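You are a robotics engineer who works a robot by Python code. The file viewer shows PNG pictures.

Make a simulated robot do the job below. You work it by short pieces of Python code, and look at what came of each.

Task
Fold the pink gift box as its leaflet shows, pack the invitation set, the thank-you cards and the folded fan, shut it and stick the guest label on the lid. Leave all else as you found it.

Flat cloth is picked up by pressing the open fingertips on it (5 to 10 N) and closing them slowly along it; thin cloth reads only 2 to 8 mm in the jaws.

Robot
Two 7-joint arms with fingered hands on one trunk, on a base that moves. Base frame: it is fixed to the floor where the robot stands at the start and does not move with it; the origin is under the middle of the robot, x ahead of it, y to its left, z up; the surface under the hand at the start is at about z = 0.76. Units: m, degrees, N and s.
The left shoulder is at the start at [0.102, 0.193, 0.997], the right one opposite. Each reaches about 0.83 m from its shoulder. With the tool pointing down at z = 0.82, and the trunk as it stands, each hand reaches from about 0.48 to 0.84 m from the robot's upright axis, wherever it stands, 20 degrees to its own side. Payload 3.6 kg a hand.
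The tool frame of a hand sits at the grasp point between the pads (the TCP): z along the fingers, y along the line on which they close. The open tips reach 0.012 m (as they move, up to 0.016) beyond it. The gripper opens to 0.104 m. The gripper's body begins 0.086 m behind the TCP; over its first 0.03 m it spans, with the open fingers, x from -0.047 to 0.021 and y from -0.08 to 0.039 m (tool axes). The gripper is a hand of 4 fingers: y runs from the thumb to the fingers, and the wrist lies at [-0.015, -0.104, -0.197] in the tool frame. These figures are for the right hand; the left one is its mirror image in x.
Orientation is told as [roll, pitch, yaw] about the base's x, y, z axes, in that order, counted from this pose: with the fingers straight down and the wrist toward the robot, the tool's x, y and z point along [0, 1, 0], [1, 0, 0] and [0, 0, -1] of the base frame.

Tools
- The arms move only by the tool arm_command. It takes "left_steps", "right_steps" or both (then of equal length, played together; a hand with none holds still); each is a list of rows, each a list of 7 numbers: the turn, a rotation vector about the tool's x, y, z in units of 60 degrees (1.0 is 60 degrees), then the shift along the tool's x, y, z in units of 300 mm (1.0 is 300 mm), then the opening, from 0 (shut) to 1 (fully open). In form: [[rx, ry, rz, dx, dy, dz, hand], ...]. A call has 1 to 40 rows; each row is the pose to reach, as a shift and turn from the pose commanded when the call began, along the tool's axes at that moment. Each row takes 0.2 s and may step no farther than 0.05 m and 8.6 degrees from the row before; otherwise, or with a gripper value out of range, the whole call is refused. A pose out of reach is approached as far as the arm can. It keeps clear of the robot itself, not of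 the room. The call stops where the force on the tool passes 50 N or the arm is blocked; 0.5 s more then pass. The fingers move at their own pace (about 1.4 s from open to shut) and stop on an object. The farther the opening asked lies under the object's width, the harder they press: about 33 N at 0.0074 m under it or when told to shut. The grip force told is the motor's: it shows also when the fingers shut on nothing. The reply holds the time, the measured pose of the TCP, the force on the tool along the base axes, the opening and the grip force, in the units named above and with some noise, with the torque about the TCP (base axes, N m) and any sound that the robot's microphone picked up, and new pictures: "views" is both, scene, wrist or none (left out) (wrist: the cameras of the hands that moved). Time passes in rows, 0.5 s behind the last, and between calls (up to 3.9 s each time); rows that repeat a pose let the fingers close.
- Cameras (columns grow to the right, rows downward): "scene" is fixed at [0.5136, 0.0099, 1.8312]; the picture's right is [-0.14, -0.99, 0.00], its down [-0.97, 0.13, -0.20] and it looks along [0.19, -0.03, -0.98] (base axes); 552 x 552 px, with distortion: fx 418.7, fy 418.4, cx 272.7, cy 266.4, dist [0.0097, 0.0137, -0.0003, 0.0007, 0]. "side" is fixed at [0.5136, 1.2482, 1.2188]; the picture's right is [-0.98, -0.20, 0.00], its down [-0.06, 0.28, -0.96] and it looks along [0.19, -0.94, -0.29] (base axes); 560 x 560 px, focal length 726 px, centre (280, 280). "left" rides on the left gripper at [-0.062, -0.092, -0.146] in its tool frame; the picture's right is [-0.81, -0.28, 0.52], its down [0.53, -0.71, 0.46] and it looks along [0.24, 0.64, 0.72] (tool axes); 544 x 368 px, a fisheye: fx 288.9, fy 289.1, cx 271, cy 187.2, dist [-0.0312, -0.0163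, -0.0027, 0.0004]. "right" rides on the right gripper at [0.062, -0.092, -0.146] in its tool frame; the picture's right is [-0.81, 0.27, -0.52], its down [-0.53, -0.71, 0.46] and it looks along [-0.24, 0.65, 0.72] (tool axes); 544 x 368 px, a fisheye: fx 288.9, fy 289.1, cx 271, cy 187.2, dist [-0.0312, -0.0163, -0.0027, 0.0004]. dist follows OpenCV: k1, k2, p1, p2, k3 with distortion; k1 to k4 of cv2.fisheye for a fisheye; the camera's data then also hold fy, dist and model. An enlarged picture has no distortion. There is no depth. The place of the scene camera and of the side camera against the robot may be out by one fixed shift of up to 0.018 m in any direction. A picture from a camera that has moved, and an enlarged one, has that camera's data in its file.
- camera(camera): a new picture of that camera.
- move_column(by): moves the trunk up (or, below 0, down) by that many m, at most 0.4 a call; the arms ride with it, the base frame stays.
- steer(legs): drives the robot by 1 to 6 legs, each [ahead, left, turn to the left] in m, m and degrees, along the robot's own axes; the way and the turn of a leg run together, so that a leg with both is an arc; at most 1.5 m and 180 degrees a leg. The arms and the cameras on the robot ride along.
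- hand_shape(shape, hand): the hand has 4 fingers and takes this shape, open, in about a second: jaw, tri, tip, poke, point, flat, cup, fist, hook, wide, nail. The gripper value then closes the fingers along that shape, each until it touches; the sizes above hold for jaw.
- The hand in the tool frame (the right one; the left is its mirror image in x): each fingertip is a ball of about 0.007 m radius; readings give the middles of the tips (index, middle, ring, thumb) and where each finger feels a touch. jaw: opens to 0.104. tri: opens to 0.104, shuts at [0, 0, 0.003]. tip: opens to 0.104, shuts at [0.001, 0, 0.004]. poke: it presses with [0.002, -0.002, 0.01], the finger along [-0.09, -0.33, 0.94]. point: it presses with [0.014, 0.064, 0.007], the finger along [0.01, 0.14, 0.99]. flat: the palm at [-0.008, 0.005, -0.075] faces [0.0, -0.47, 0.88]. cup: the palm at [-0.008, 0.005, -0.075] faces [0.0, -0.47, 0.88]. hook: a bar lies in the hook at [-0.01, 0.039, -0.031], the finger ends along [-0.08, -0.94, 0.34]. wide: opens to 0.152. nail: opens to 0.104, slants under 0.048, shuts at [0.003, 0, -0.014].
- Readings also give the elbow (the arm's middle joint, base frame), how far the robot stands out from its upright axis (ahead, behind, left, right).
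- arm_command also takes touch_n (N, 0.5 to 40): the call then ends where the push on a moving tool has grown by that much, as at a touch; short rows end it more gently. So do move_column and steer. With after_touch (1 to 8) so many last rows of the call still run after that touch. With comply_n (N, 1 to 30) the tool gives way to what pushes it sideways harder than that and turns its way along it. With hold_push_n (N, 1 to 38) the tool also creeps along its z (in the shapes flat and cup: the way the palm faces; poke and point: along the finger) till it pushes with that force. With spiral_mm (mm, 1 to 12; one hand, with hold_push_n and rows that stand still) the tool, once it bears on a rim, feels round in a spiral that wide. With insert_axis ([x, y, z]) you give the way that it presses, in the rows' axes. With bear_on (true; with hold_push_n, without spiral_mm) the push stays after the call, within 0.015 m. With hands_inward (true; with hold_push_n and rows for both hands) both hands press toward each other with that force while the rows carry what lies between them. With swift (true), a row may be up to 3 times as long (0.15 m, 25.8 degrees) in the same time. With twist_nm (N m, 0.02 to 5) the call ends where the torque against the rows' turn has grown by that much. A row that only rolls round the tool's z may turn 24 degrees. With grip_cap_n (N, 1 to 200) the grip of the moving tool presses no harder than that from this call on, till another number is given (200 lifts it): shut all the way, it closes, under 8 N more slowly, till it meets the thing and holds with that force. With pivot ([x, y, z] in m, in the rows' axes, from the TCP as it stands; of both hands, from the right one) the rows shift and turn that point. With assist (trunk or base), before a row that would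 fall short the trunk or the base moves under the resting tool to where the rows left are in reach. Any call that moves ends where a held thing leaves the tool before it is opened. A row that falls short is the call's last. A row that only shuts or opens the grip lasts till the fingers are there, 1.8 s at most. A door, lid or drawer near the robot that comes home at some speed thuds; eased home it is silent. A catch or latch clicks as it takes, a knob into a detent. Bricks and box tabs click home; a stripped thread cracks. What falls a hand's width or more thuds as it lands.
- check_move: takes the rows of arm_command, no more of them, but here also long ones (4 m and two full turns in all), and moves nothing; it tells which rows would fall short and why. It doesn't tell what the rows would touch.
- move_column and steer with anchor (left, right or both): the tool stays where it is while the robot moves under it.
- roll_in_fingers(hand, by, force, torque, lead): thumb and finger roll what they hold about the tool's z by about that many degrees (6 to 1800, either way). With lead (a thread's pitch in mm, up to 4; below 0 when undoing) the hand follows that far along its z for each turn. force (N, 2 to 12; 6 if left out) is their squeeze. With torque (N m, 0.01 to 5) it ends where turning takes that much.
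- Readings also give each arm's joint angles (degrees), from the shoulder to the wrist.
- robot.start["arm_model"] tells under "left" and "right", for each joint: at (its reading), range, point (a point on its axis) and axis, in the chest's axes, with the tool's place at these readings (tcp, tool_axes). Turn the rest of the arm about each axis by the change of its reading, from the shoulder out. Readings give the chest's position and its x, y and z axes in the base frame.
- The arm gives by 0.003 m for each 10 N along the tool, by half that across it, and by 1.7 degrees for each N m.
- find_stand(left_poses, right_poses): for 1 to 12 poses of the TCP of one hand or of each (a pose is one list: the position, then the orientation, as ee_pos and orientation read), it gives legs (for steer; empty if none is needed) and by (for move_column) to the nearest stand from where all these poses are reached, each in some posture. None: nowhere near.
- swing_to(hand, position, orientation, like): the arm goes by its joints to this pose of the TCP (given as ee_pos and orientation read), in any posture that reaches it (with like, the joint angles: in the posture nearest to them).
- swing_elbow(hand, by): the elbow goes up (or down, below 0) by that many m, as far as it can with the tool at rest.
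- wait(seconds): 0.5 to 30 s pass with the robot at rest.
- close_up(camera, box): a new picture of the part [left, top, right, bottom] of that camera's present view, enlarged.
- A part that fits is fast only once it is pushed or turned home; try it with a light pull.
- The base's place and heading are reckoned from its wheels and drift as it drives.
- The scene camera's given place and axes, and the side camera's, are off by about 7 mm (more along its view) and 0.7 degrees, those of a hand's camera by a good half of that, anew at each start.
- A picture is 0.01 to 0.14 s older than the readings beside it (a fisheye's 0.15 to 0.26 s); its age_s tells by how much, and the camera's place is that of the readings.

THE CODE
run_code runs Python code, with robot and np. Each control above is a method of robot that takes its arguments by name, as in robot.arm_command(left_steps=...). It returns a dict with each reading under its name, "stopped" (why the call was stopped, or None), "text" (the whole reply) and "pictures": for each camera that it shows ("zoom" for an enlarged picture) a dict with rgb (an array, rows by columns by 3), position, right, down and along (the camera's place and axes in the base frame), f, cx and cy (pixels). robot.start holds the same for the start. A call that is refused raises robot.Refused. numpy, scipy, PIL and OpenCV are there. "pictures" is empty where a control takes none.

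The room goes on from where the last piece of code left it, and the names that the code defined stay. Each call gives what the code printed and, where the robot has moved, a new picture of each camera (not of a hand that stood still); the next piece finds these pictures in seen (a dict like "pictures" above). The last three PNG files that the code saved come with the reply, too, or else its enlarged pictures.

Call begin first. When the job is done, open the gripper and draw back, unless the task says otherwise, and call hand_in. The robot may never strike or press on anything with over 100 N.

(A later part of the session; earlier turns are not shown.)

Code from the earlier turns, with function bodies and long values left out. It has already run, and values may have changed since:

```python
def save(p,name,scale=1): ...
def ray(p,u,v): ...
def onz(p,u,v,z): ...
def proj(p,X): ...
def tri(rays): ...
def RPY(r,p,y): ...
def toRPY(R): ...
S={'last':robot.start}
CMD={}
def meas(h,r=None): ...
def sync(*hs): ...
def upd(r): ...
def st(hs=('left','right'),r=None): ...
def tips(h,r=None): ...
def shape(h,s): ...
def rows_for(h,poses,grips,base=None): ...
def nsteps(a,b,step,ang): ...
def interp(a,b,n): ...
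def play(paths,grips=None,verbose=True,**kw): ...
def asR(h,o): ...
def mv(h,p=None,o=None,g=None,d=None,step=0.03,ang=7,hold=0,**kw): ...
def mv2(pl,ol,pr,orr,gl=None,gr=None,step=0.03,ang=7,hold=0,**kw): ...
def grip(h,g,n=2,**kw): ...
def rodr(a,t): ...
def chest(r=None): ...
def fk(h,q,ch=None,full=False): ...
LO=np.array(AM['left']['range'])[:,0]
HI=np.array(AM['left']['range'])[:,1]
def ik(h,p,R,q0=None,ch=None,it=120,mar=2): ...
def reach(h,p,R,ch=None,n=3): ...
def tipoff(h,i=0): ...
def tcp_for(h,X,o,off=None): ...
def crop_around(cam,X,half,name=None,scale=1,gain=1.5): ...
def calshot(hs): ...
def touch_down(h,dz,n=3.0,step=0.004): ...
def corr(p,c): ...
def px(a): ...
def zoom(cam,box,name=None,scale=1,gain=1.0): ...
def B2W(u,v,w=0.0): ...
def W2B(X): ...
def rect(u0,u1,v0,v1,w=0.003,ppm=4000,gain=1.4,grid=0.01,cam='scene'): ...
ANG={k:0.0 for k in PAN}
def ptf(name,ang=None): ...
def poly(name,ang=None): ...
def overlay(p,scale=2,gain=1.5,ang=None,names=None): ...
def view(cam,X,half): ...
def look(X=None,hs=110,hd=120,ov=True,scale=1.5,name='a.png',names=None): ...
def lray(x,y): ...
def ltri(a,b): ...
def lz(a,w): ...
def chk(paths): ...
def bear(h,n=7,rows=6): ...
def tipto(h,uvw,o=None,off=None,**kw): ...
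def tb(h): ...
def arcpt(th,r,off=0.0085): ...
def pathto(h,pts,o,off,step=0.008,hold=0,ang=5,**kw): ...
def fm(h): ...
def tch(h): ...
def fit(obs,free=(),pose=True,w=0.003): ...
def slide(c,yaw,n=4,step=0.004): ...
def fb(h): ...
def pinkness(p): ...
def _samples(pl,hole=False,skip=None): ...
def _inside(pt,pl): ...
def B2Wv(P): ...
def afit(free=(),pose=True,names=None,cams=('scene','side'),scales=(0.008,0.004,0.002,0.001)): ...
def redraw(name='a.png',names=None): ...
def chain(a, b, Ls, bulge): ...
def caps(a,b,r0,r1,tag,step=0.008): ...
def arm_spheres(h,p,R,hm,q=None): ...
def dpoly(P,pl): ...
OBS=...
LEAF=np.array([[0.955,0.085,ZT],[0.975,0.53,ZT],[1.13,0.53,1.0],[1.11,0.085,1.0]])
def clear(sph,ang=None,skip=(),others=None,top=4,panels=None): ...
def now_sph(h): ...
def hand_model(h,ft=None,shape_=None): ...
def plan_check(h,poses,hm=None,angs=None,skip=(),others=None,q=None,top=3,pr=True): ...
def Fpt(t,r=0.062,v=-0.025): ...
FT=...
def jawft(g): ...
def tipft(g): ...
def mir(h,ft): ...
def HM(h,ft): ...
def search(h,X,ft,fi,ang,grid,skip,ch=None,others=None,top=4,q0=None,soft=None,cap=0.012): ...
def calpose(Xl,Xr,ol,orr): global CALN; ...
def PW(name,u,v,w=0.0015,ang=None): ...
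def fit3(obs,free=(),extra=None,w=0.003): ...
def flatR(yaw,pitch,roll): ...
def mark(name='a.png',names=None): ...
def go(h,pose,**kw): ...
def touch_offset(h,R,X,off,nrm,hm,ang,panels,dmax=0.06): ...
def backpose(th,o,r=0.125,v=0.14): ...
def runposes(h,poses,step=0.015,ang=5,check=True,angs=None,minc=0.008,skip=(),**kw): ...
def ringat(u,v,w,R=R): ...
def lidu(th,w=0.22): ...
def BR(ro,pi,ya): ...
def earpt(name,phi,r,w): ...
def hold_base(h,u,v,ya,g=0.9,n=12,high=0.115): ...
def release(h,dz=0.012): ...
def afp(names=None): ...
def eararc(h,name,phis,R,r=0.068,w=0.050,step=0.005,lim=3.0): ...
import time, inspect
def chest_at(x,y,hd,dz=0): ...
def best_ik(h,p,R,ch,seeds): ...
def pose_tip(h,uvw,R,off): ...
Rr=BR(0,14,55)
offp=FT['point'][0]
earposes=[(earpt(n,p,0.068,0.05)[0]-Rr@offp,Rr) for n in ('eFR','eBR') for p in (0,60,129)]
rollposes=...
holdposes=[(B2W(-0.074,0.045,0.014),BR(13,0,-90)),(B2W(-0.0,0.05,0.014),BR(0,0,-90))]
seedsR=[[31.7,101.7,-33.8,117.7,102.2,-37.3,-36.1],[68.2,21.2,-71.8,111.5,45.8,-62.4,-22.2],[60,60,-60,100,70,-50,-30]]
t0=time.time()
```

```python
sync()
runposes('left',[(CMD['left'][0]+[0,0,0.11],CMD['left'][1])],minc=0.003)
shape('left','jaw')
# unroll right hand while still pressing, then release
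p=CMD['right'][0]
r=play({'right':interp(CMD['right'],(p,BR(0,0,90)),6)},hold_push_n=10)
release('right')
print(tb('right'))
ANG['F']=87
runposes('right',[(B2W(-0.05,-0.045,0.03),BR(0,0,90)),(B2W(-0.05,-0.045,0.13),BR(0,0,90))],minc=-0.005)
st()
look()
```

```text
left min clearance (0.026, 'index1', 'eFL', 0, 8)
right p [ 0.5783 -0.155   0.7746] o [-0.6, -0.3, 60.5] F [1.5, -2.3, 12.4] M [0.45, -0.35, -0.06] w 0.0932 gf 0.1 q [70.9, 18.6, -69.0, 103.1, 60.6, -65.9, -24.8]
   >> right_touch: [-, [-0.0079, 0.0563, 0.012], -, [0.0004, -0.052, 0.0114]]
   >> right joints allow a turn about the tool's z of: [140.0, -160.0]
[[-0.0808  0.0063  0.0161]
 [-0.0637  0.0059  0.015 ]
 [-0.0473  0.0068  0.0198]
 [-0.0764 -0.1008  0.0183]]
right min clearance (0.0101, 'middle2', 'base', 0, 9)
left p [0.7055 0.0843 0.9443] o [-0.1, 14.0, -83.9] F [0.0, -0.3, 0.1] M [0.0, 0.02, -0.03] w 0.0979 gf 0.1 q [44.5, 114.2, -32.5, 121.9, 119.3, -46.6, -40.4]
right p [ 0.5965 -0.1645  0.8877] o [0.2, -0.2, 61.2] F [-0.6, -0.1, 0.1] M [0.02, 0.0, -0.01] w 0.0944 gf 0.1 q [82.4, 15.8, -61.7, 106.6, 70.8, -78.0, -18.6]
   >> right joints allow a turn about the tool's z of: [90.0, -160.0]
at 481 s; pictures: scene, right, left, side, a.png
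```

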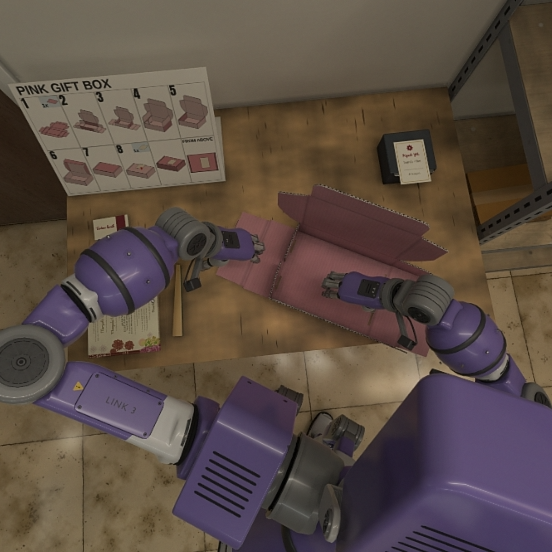

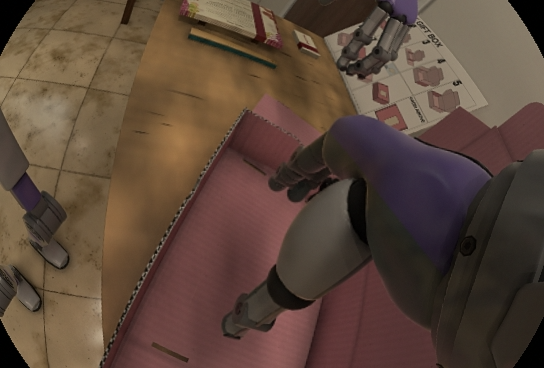

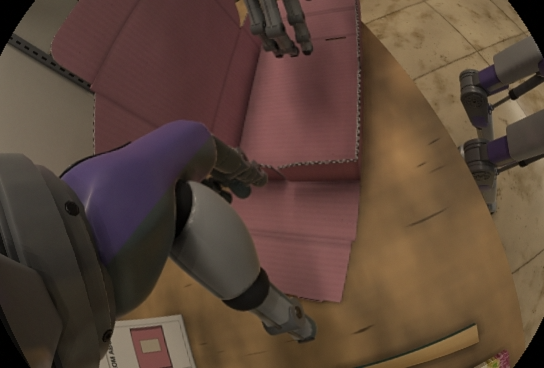

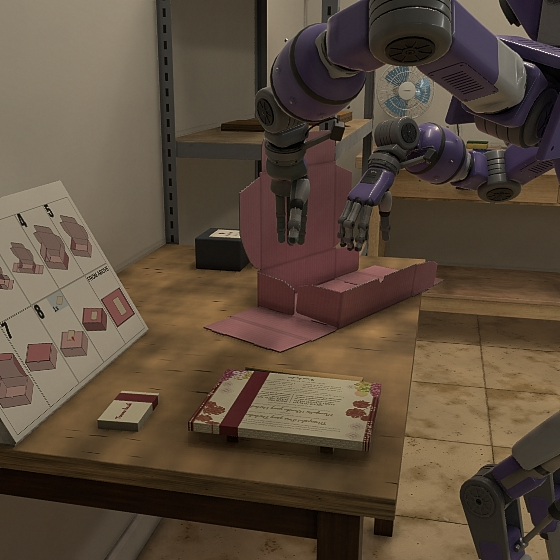

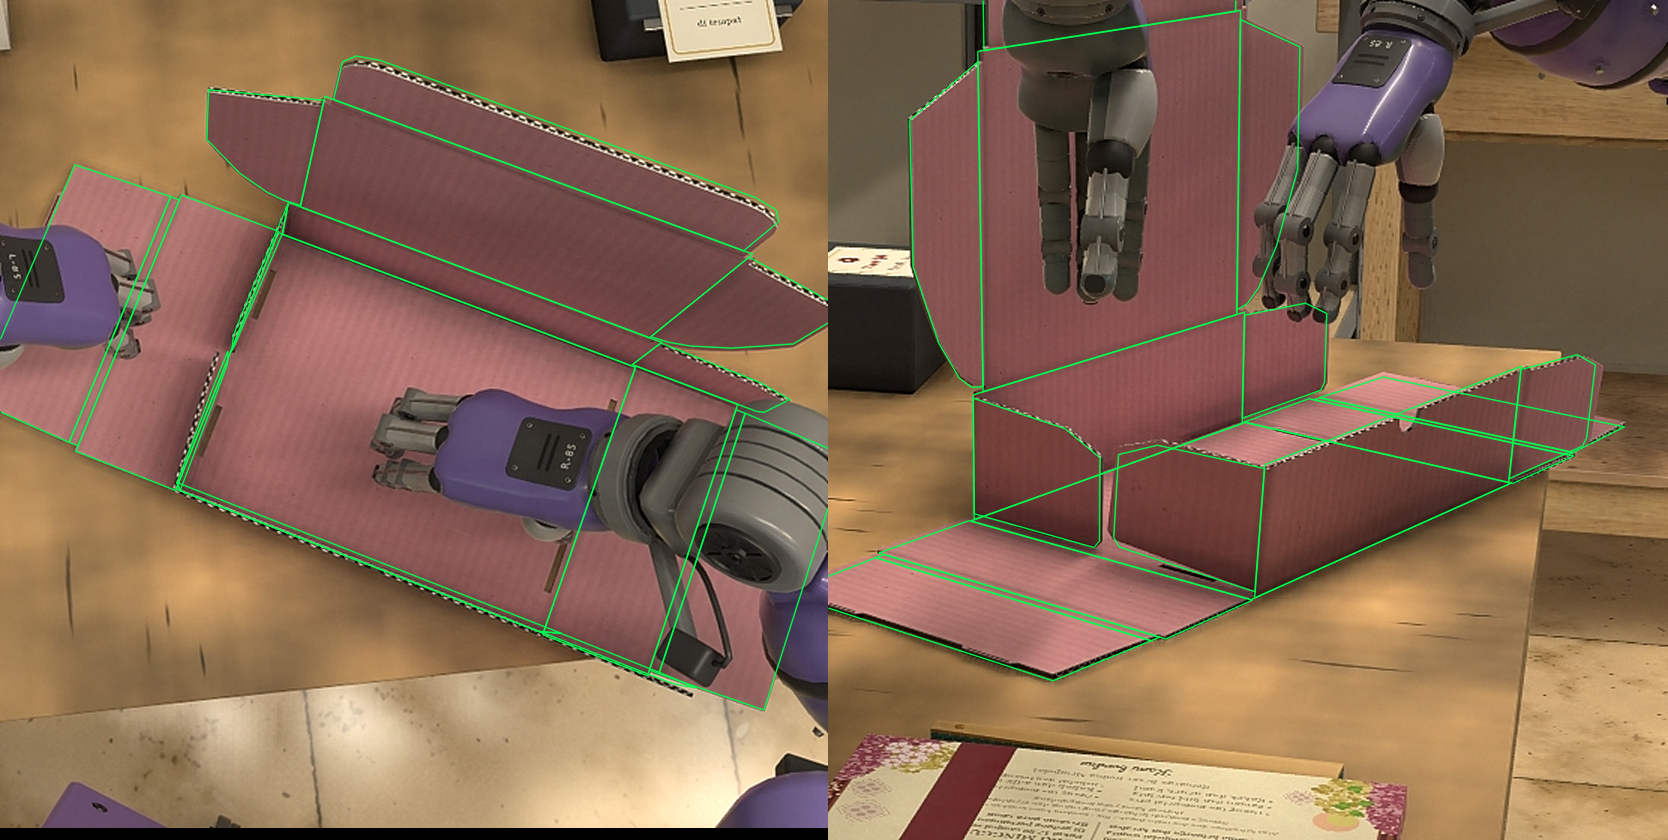

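```python
ANG['F']=85
runposes('right',[(B2W(-0.03,-0.2,0.15),BR(0,8,70))])
def goto_stand(x,y,hd,anchor='both'):
    x0,y0,h0=S['last']['robot x, y, heading']
    hm=np.radians((h0+hd)/2); dx,dy=x-x0,y-y0
    leg=[dx*np.cos(hm)+dy*np.sin(hm),-dx*np.sin(hm)+dy*np.cos(hm),hd-h0]
    kw={'anchor':anchor} if anchor else {}
    r=upd(robot.steer(legs=[leg],**kw)); sync(); print(r['stopped'],r['robot x, y, heading']); return r
goto_stand(0.2,0.07,-28)
st()
look()
```

```text
right min clearance (0.0632, 'index2', 'F', 0, 11)
None [0.1985, 0.0696, -27.8]
left p [0.7101 0.0823 0.9429] o [-0.1, 14.0, -83.7] F [0.2, -0.2, 0.0] M [0.05, 0.01, -0.01] w 0.0979 gf 0.0 q [-9.1, 125.0, 22.8, 115.0, 118.7, -40.0, -23.9]
right p [ 0.5445 -0.3135  0.9103] o [0.2, 8.0, 41.3] F [0.0, -0.2, 0.7] M [0.0, 0.03, -0.02] w 0.0944 gf 0.0 q [79.9, 51.4, -45.2, 106.8, 83.1, -81.3, -25.0]
at 489 s; pictures: scene, right, side, a.png
```

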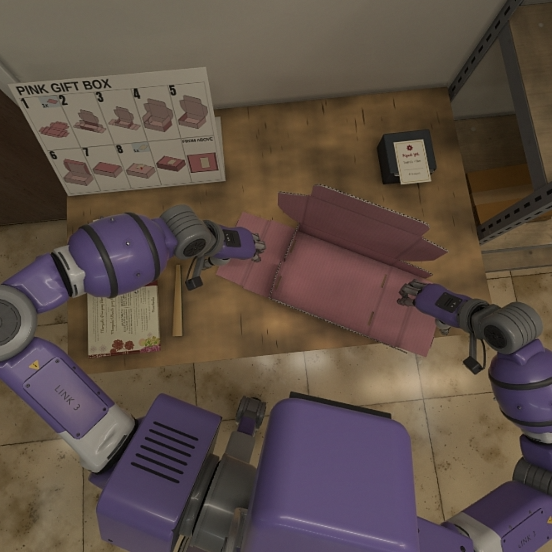

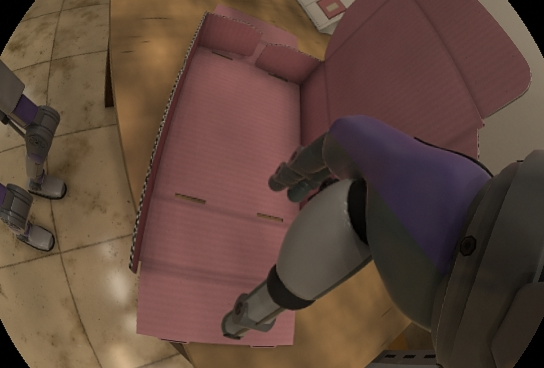

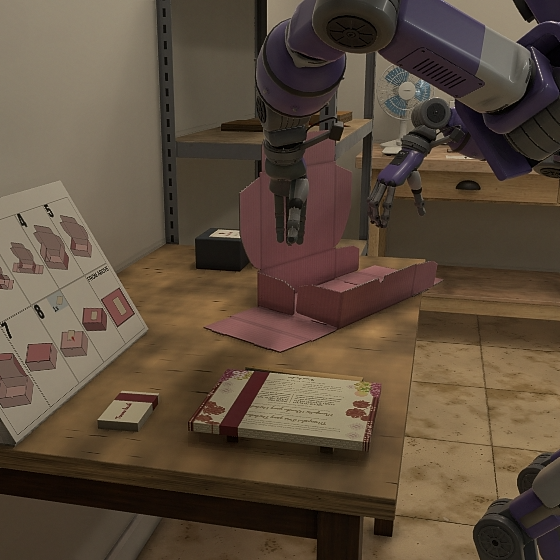

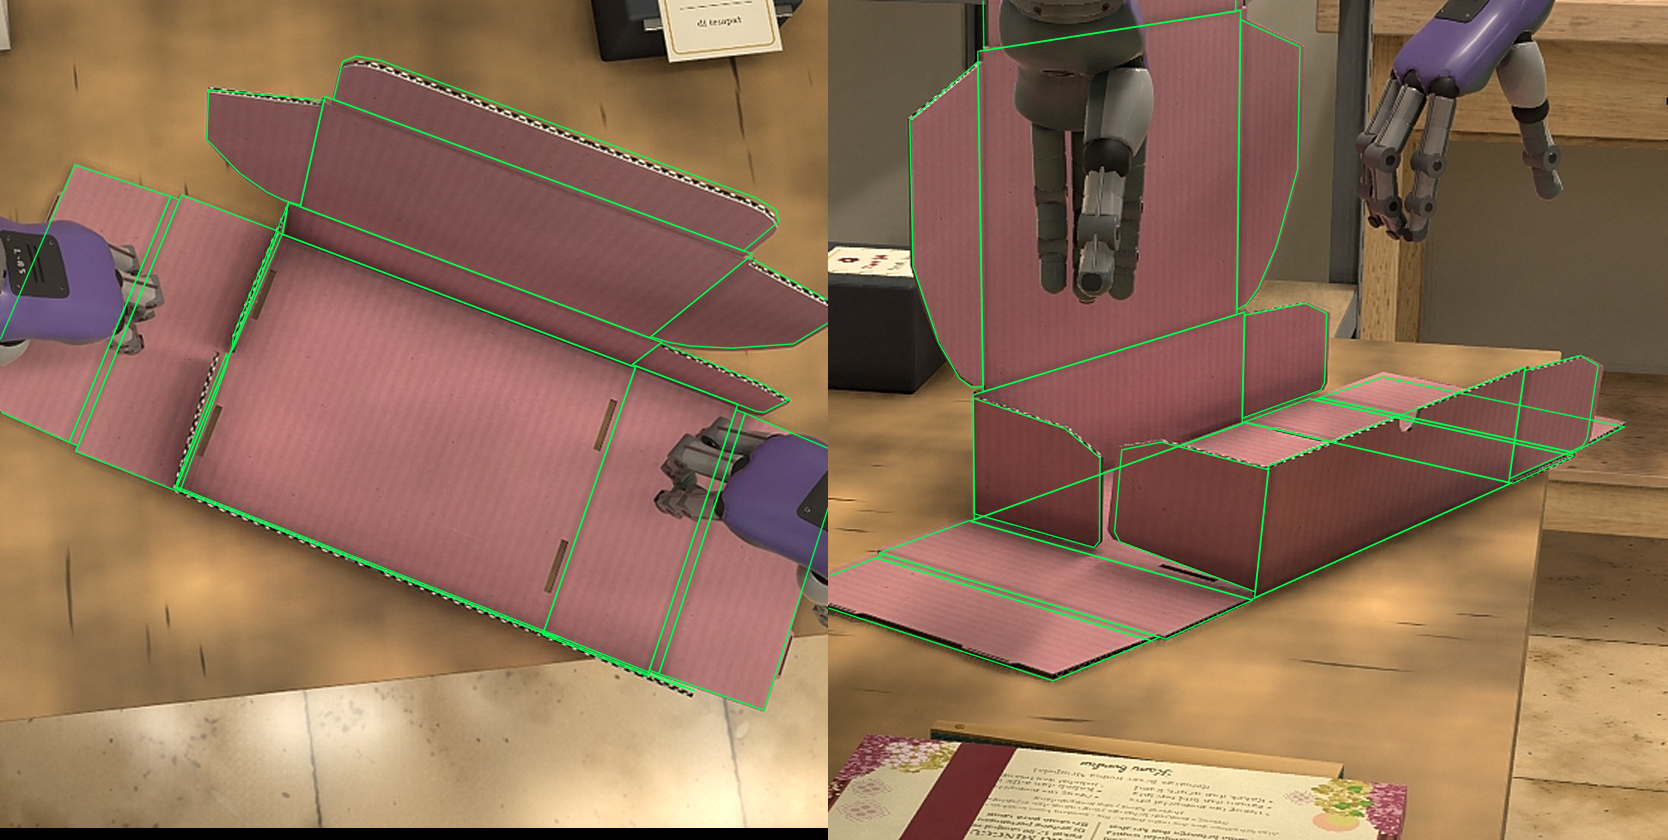

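```python
runposes('left',[(B2W(-0.06,0.045,0.14),BR(0,0,-90))],g=0.9,hold=2)
st('left')
hold_base('left',-0.072,0.045,-90)
st('left')
look(); mark()
```

```text
left min clearance (0.0614, 'thumb2', 'eFL', 12, 13)
left p [ 0.6309 -0.0819  0.9007] o [0.0, 0.0, -118.9] F [-0.6, -0.3, 0.4] M [0.01, 0.0, 0.0] w 0.0927 gf 0.0 q [-41.6, 138.7, 52.8, 107.6, 130.8, -35.0, -54.1]
   >> left joints allow a turn about the tool's z of: [40.0, -20.0]
left min clearance (0.0362, 'index2', 'F', 1, 2)
left min clearance (0.0102, 'index2', 'base', 5, 6)
hold [-1.3  1.6 10.2] [False, True, False, True]
[[-0.0783 -0.0121  0.012 ]
 [-0.0606 -0.0111  0.0115]
 [-0.0451 -0.012   0.0147]
 [-0.0719  0.0964  0.0116]]
left p [ 0.6203 -0.079   0.774 ] o [0.3, -1.1, -118.8] F [-0.7, 3.1, 13.5] M [-0.52, 0.16, -0.05] w 0.0939 gf 0.1 q [-60.4, 141.9, 51.9, 99.9, 126.4, -23.9, -62.6]
   >> left_touch: [-, [0.0085, 0.0541, 0.0128], -, [0.0005, -0.0549, 0.0101]]
   >> left joints allow a turn about the tool's z of: [20.0, -10.0]
at 500 s; pictures: scene, left, side, a.png
```

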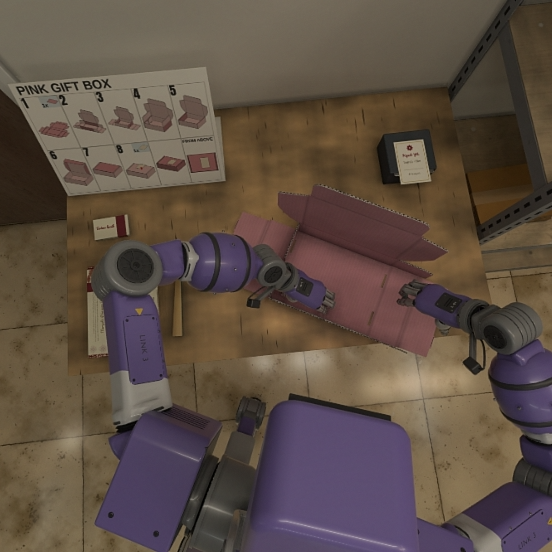

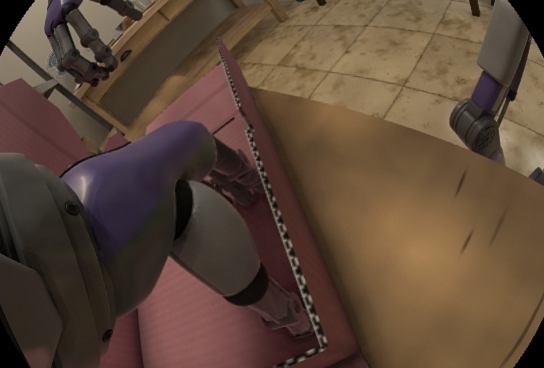

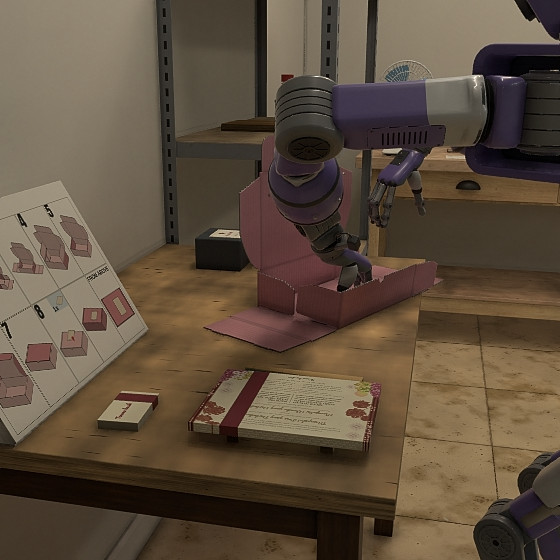

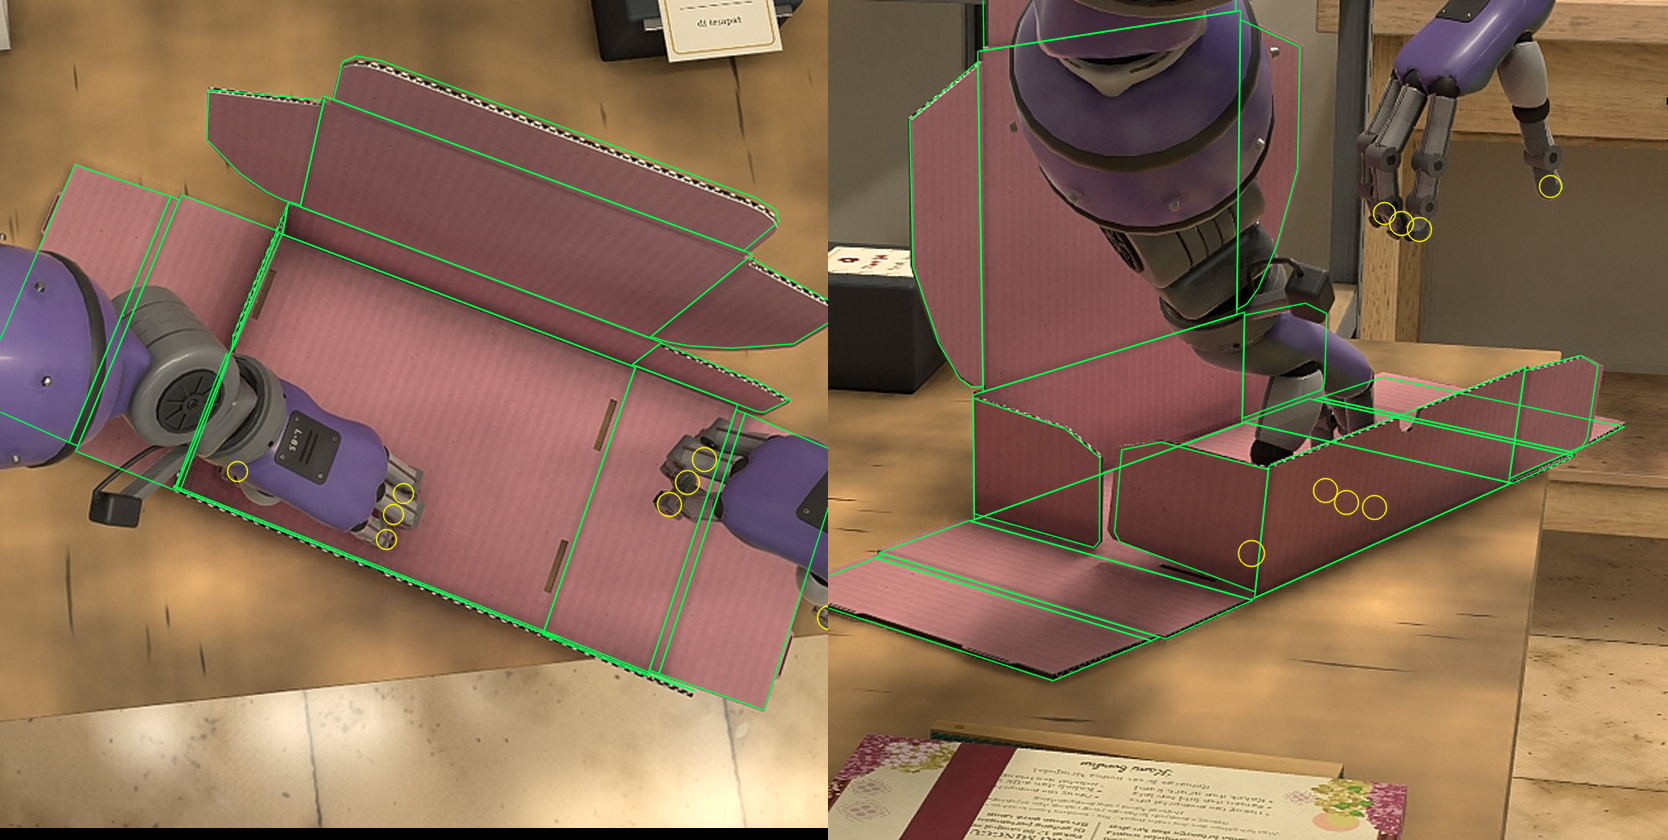

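```python
p=CMD['left'][0]
tgt=(p,BR(14,0,-90))
chk({'left':[tgt]})
for F in (85,83,81):
    a=dict(ANG); a['F']=F
    print(F,clear(arm_spheres('left',p,tgt[1],hand_model('left')),a,panels=['F','eFL']))
print(ik('left',*tgt))
```

```text
every row is in reach
left fingertips at the last pose, as now bent (base frame): [[0.591, -0.121, 0.762], [0.606, -0.128, 0.766], [0.618, -0.136, 0.773], [0.649, -0.028, 0.767]]
85 [(-0.0023, 'index0', 'F'), (0.0026, 'index2', 'table'), (0.0199, 'thumb1', 'eFL'), (0.1888, 'cam', 'fan')]
83 [(0.0003, 'index0', 'F'), (0.0026, 'index2', 'table'), (0.0199, 'thumb1', 'eFL'), (0.1888, 'cam', 'fan')]
81 [(0.0026, 'index2', 'table'), (0.0028, 'index0', 'F'), (0.0199, 'thumb1', 'eFL'), (0.1888, 'cam', 'fan')]
(array([-57.5192, 140.4118,  46.5284, 110.8376,  70.3837, -11.7277, -15.5085]), np.float64(9.700805532341972e-05))
at 500 s; pictures: scene, side
```

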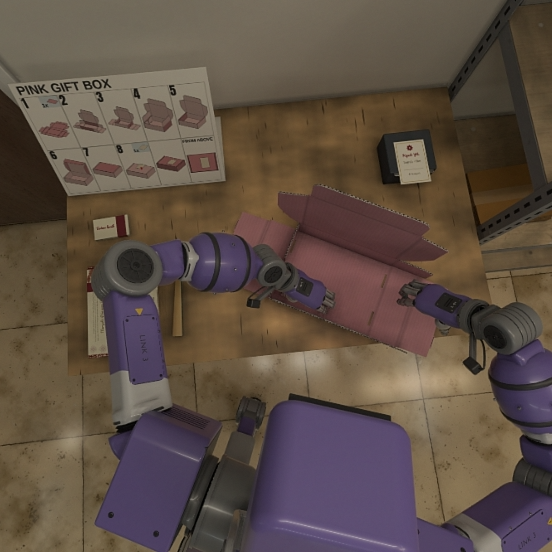

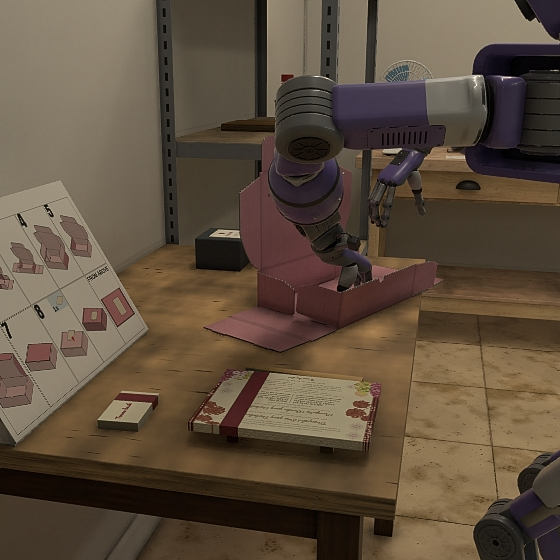

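```python
r=play({'left':interp(CMD['left'],(p,BR(14,0,-90)),7)+[(p,BR(14,0,-90))]*3},hold_push_n=12,bear_on=True)
print(tb('left'))
shape('right','point')
st('right'); print(tb('right'))
ANG['F']=82
look(); mark()
```

```text
left p [ 0.6198 -0.0777  0.7735] o [13.7, -0.4, -119.0] F [0.1, 1.3, 12.6] M [-0.52, 0.38, -0.06] w 0.092 gf 0.1 q [-57.8, 140.3, 46.4, 110.5, 72.7, -11.3, -17.7]
   >> left_touch: [[-0.0095, 0.0608, 0.0084], -, -, [-0.0012, -0.0549, 0.0105]]
   >> left joints allow a turn about the tool's z of: [0.0, 0.0]
[[-0.0791 -0.0119  0.0095]
 [-0.0622 -0.0111  0.0146]
 [-0.0468 -0.0112  0.0198]
 [-0.0723  0.0973  0.0119]]
right p [ 0.5434 -0.3145  0.9103] o [0.2, 8.0, 41.3] F [0.3, -0.6, 0.5] M [0.02, 0.01, 0.02] w 0.0001 gf 0.0 q [78.9, 51.0, -44.6, 106.6, 82.6, -81.5, -25.3]
   >> left_touch: [[-0.01, 0.0609, 0.0087], -, -, [-0.0029, -0.0554, 0.01]]
[[-0.0171 -0.1352  0.1442]
 [-0.0177 -0.2055  0.2031]
 [-0.0022 -0.2112  0.2118]
 [-0.031  -0.1607  0.1731]]
at 504 s; pictures: scene, right, left, side, a.png
```

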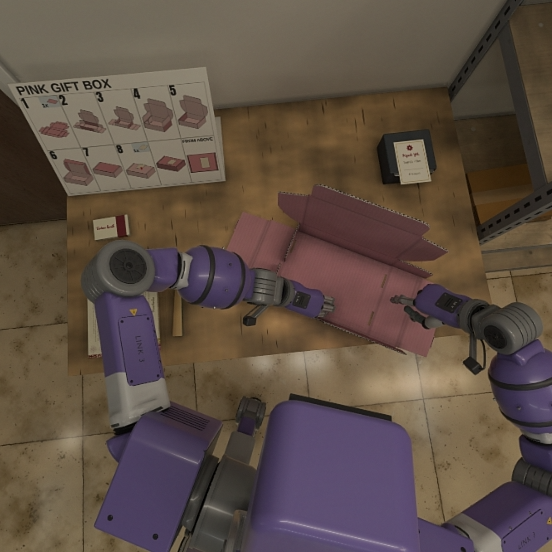

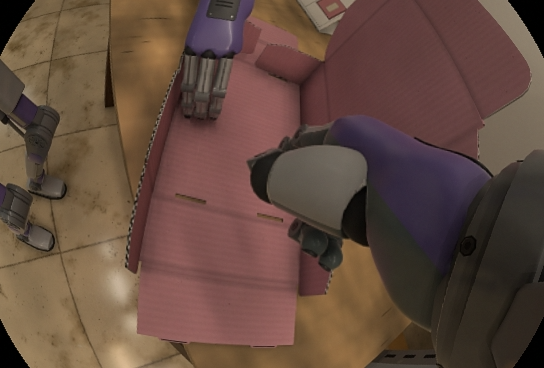

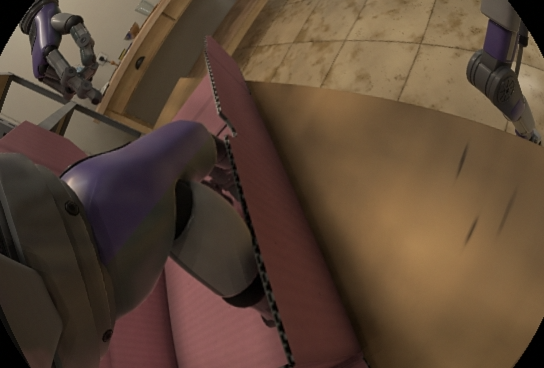

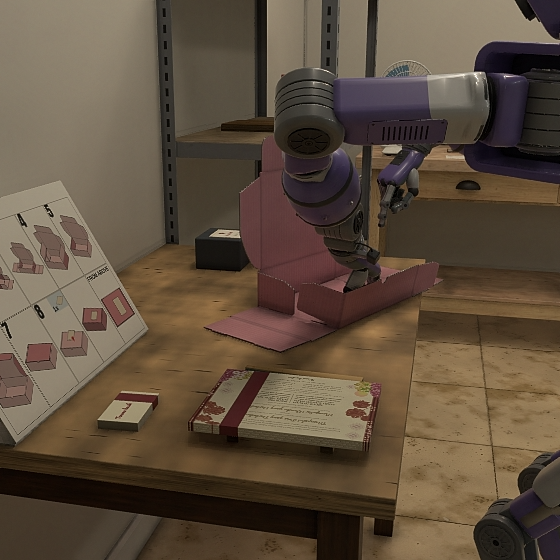

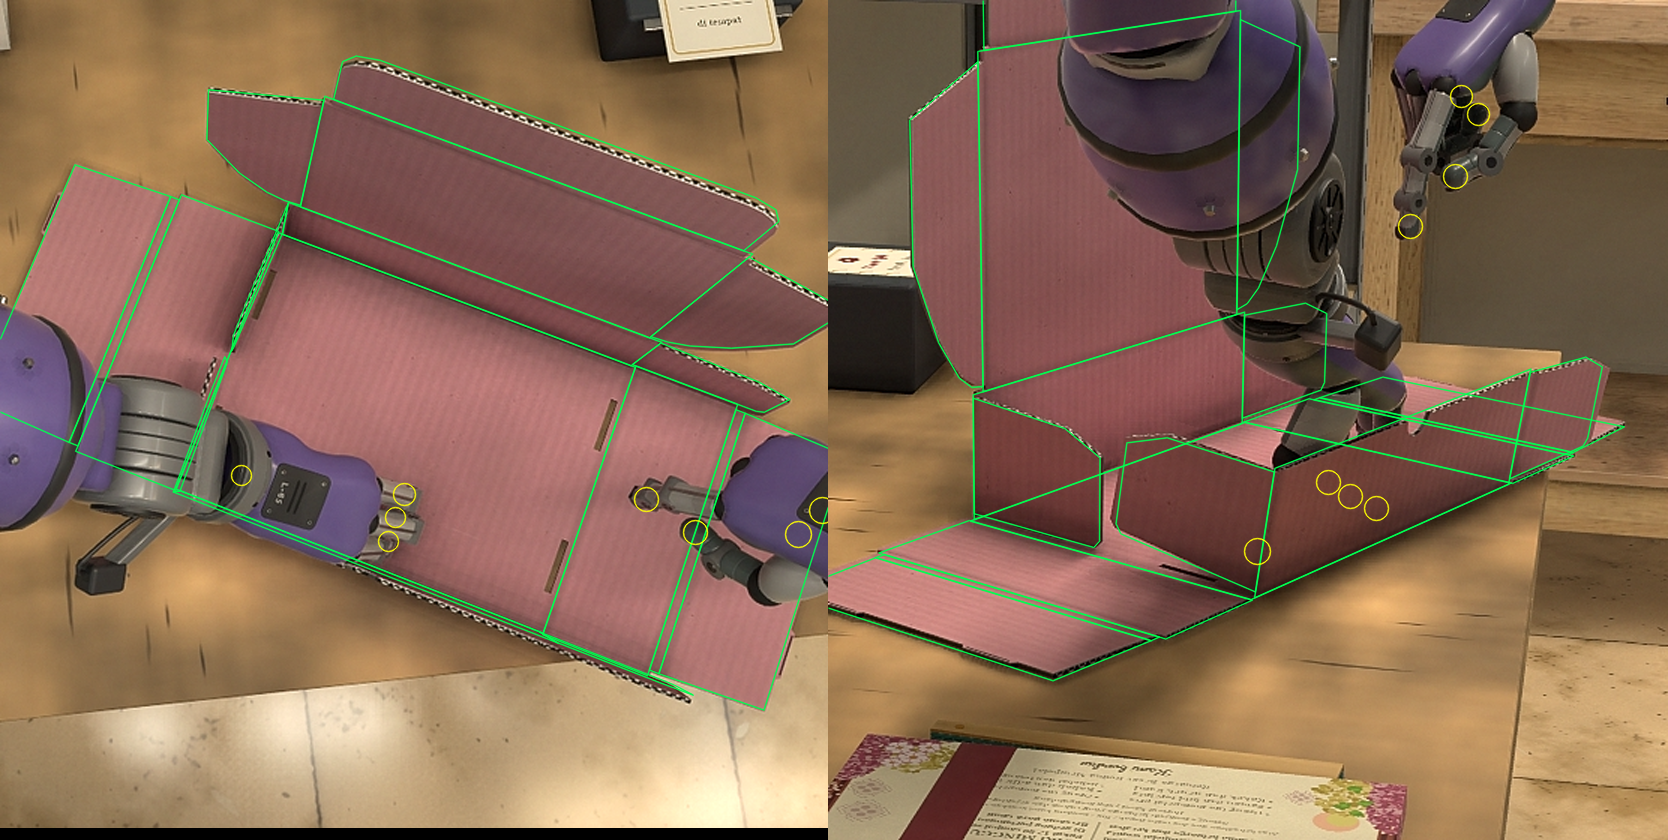

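```python
ANG['F']=81.5
Rr=BR(0,14,55); offp=FT['point'][0]
phis=[-15,0,20,40,60,80,100,115,129]
poses=[(earpt('eFR',p,0.068,0.05)[0]-Rr@offp,Rr) for p in phis]
angs=[earpt('eFR',max(p,0),0.068,0.05)[1] for p in phis]
plan_check('right',poses,angs=angs,skip=[('index2','eFR')],others=now_sph('left'))
p0=poses[0][0]
runposes('right',[(p0+[0,0,0.085],Rr),(p0,Rr)],minc=0.005)
st('right'); print(tb('right'))
```

```text
0 ik0.0000 [ 54.  73. -46. 131.  67. -63.  -3.] [(0.0058, 'index1', 'eFR'), (0.0468, 'index1', 'F'), (0.048, 'index2', 'oR')]
1 ik0.0000 [ 56.  72. -45. 127.  69. -64.  -5.] [(-0.0089, 'index1', 'eFR'), (0.0432, 'index2', 'oR'), (0.0455, 'index2', 'bR')]
2 ik0.0000 [ 59.  68. -45. 123.  70. -68.  -8.] [(-0.0066, 'index1', 'eFR'), (0.0448, 'index2', 'oR'), (0.0462, 'index2', 'bR')]
3 ik0.0000 [ 63.  63. -45. 119.  70. -71.  -9.] [(-0.0057, 'index1', 'eFR'), (0.0481, 'index2', 'oR'), (0.0511, 'index2', 'table')]
4 ik0.0000 [ 66.  58. -46. 116.  69. -74.  -8.] [(-0.0061, 'index1', 'eFR'), (0.0507, 'index2', 'oR'), (0.0537, 'index2', 'table')]
5 ik0.0000 [ 68.  54. -48. 114.  67. -76.  -6.] [(-0.0065, 'index1', 'eFR'), (0.0523, 'index2', 'oR'), (0.054, 'index2', 'base')]
6 ik0.0000 [ 70.  50. -49. 114.  64. -78.  -3.] [(-0.0052, 'index1', 'eFR'), (0.0503, 'thumb2', 'F'), (0.0527, 'index2', 'base')]
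7 ik0.0000 [ 70.  47. -50. 115.  62. -79.  -1.] [(-0.003, 'index1', 'eFR'), (0.0438, 'thumb1', 'F'), (0.0522, 'index2', 'base')]
8 ik0.0000 [ 70.  46. -51. 116.  60. -80.   2.] [(-0.0004, 'index1', 'eFR'), (0.0369, 'thumb1', 'F'), (0.0512, 'index2', 'base')]
right min clearance (0.0058, 'index1', 'eFR', 15, 16)
right p [ 0.4064 -0.2958  0.8214] o [0.2, 13.6, 26.3] F [-0.2, -0.3, 0.1] M [0.03, 0.03, -0.03] w 0.0962 gf 0.0 q [56.7, 74.5, -48.2, 131.5, 67.8, -61.7, -2.1]
   >> left_touch: [[-0.0101, 0.0593, 0.009], -, -, [-0.004, -0.0572, 0.0096]]
   >> right joints allow a turn about the tool's z of: [80.0, -200.0]
[[-0.1318 -0.1934  0.0473]
 [-0.1434 -0.2507  0.1199]
 [-0.1304 -0.2618  0.1253]
 [-0.1473 -0.2117  0.081 ]]
at 508 s; pictures: scene, right, side
```

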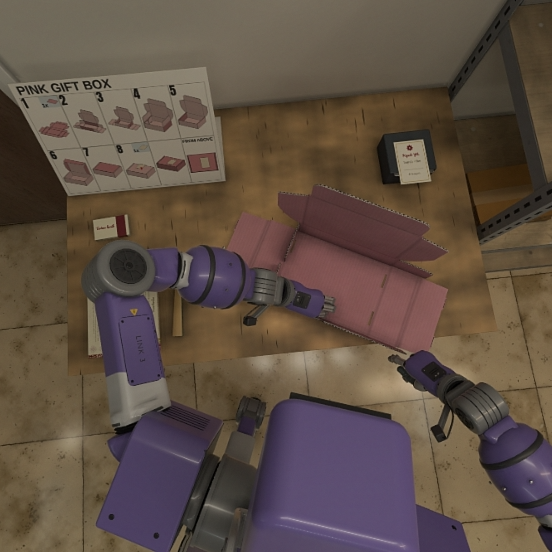

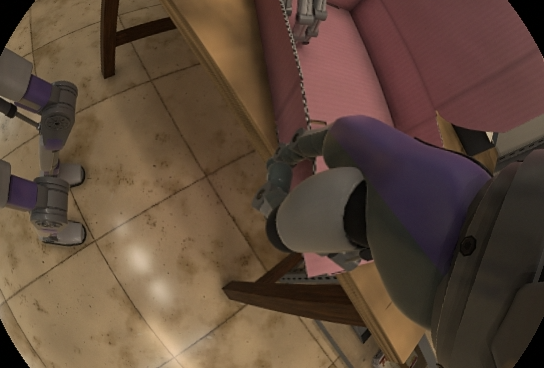

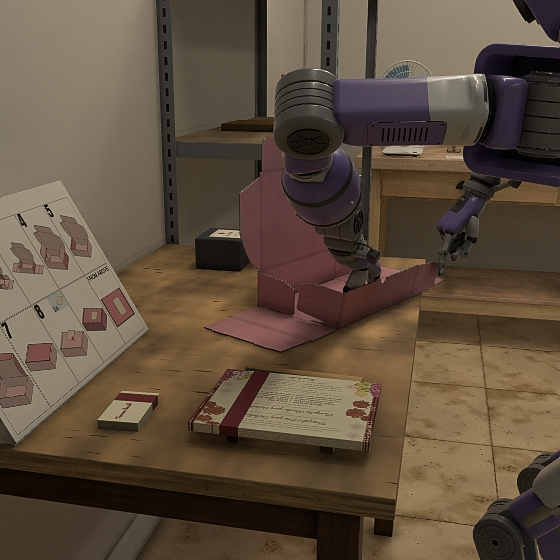

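```python
print(np.round(S['last']['right_fingertips'],4))
eararc('right','eFR',[0,15,30,45,60,75,90,100,110,120,129],Rr)
st('right')
look(name='b.png')
eararc('right','eFR',[115,100,85,70],Rr,step=0.008)
ANG['eFR']=89
look(); mark()
```

```text
[[ 0.0142  0.0624  0.0003]
 [-0.0088 -0.0068 -0.0577]
 [-0.0258 -0.0097 -0.0627]
 [ 0.0166  0.0313 -0.0269]]
right p [ 0.5286 -0.2468  0.834 ] o [0.0, 14.3, 25.8] F [0.5, 0.8, -0.1] M [0.0, -0.03, -0.07] w 0.0959 gf 0.0 q [72.1, 45.9, -52.5, 116.7, 60.9, -80.6, 3.3]
   >> left_touch: [[-0.0103, 0.0592, 0.009], -, -, [-0.003, -0.0569, 0.0099]]
   >> right_touch: [[0.0204, 0.0656, -0.0018], -, -, -]
   >> right joints allow a turn about the tool's z of: [70.0, -180.0]
at 521 s; pictures: scene, right, side, b.png, a.png
```

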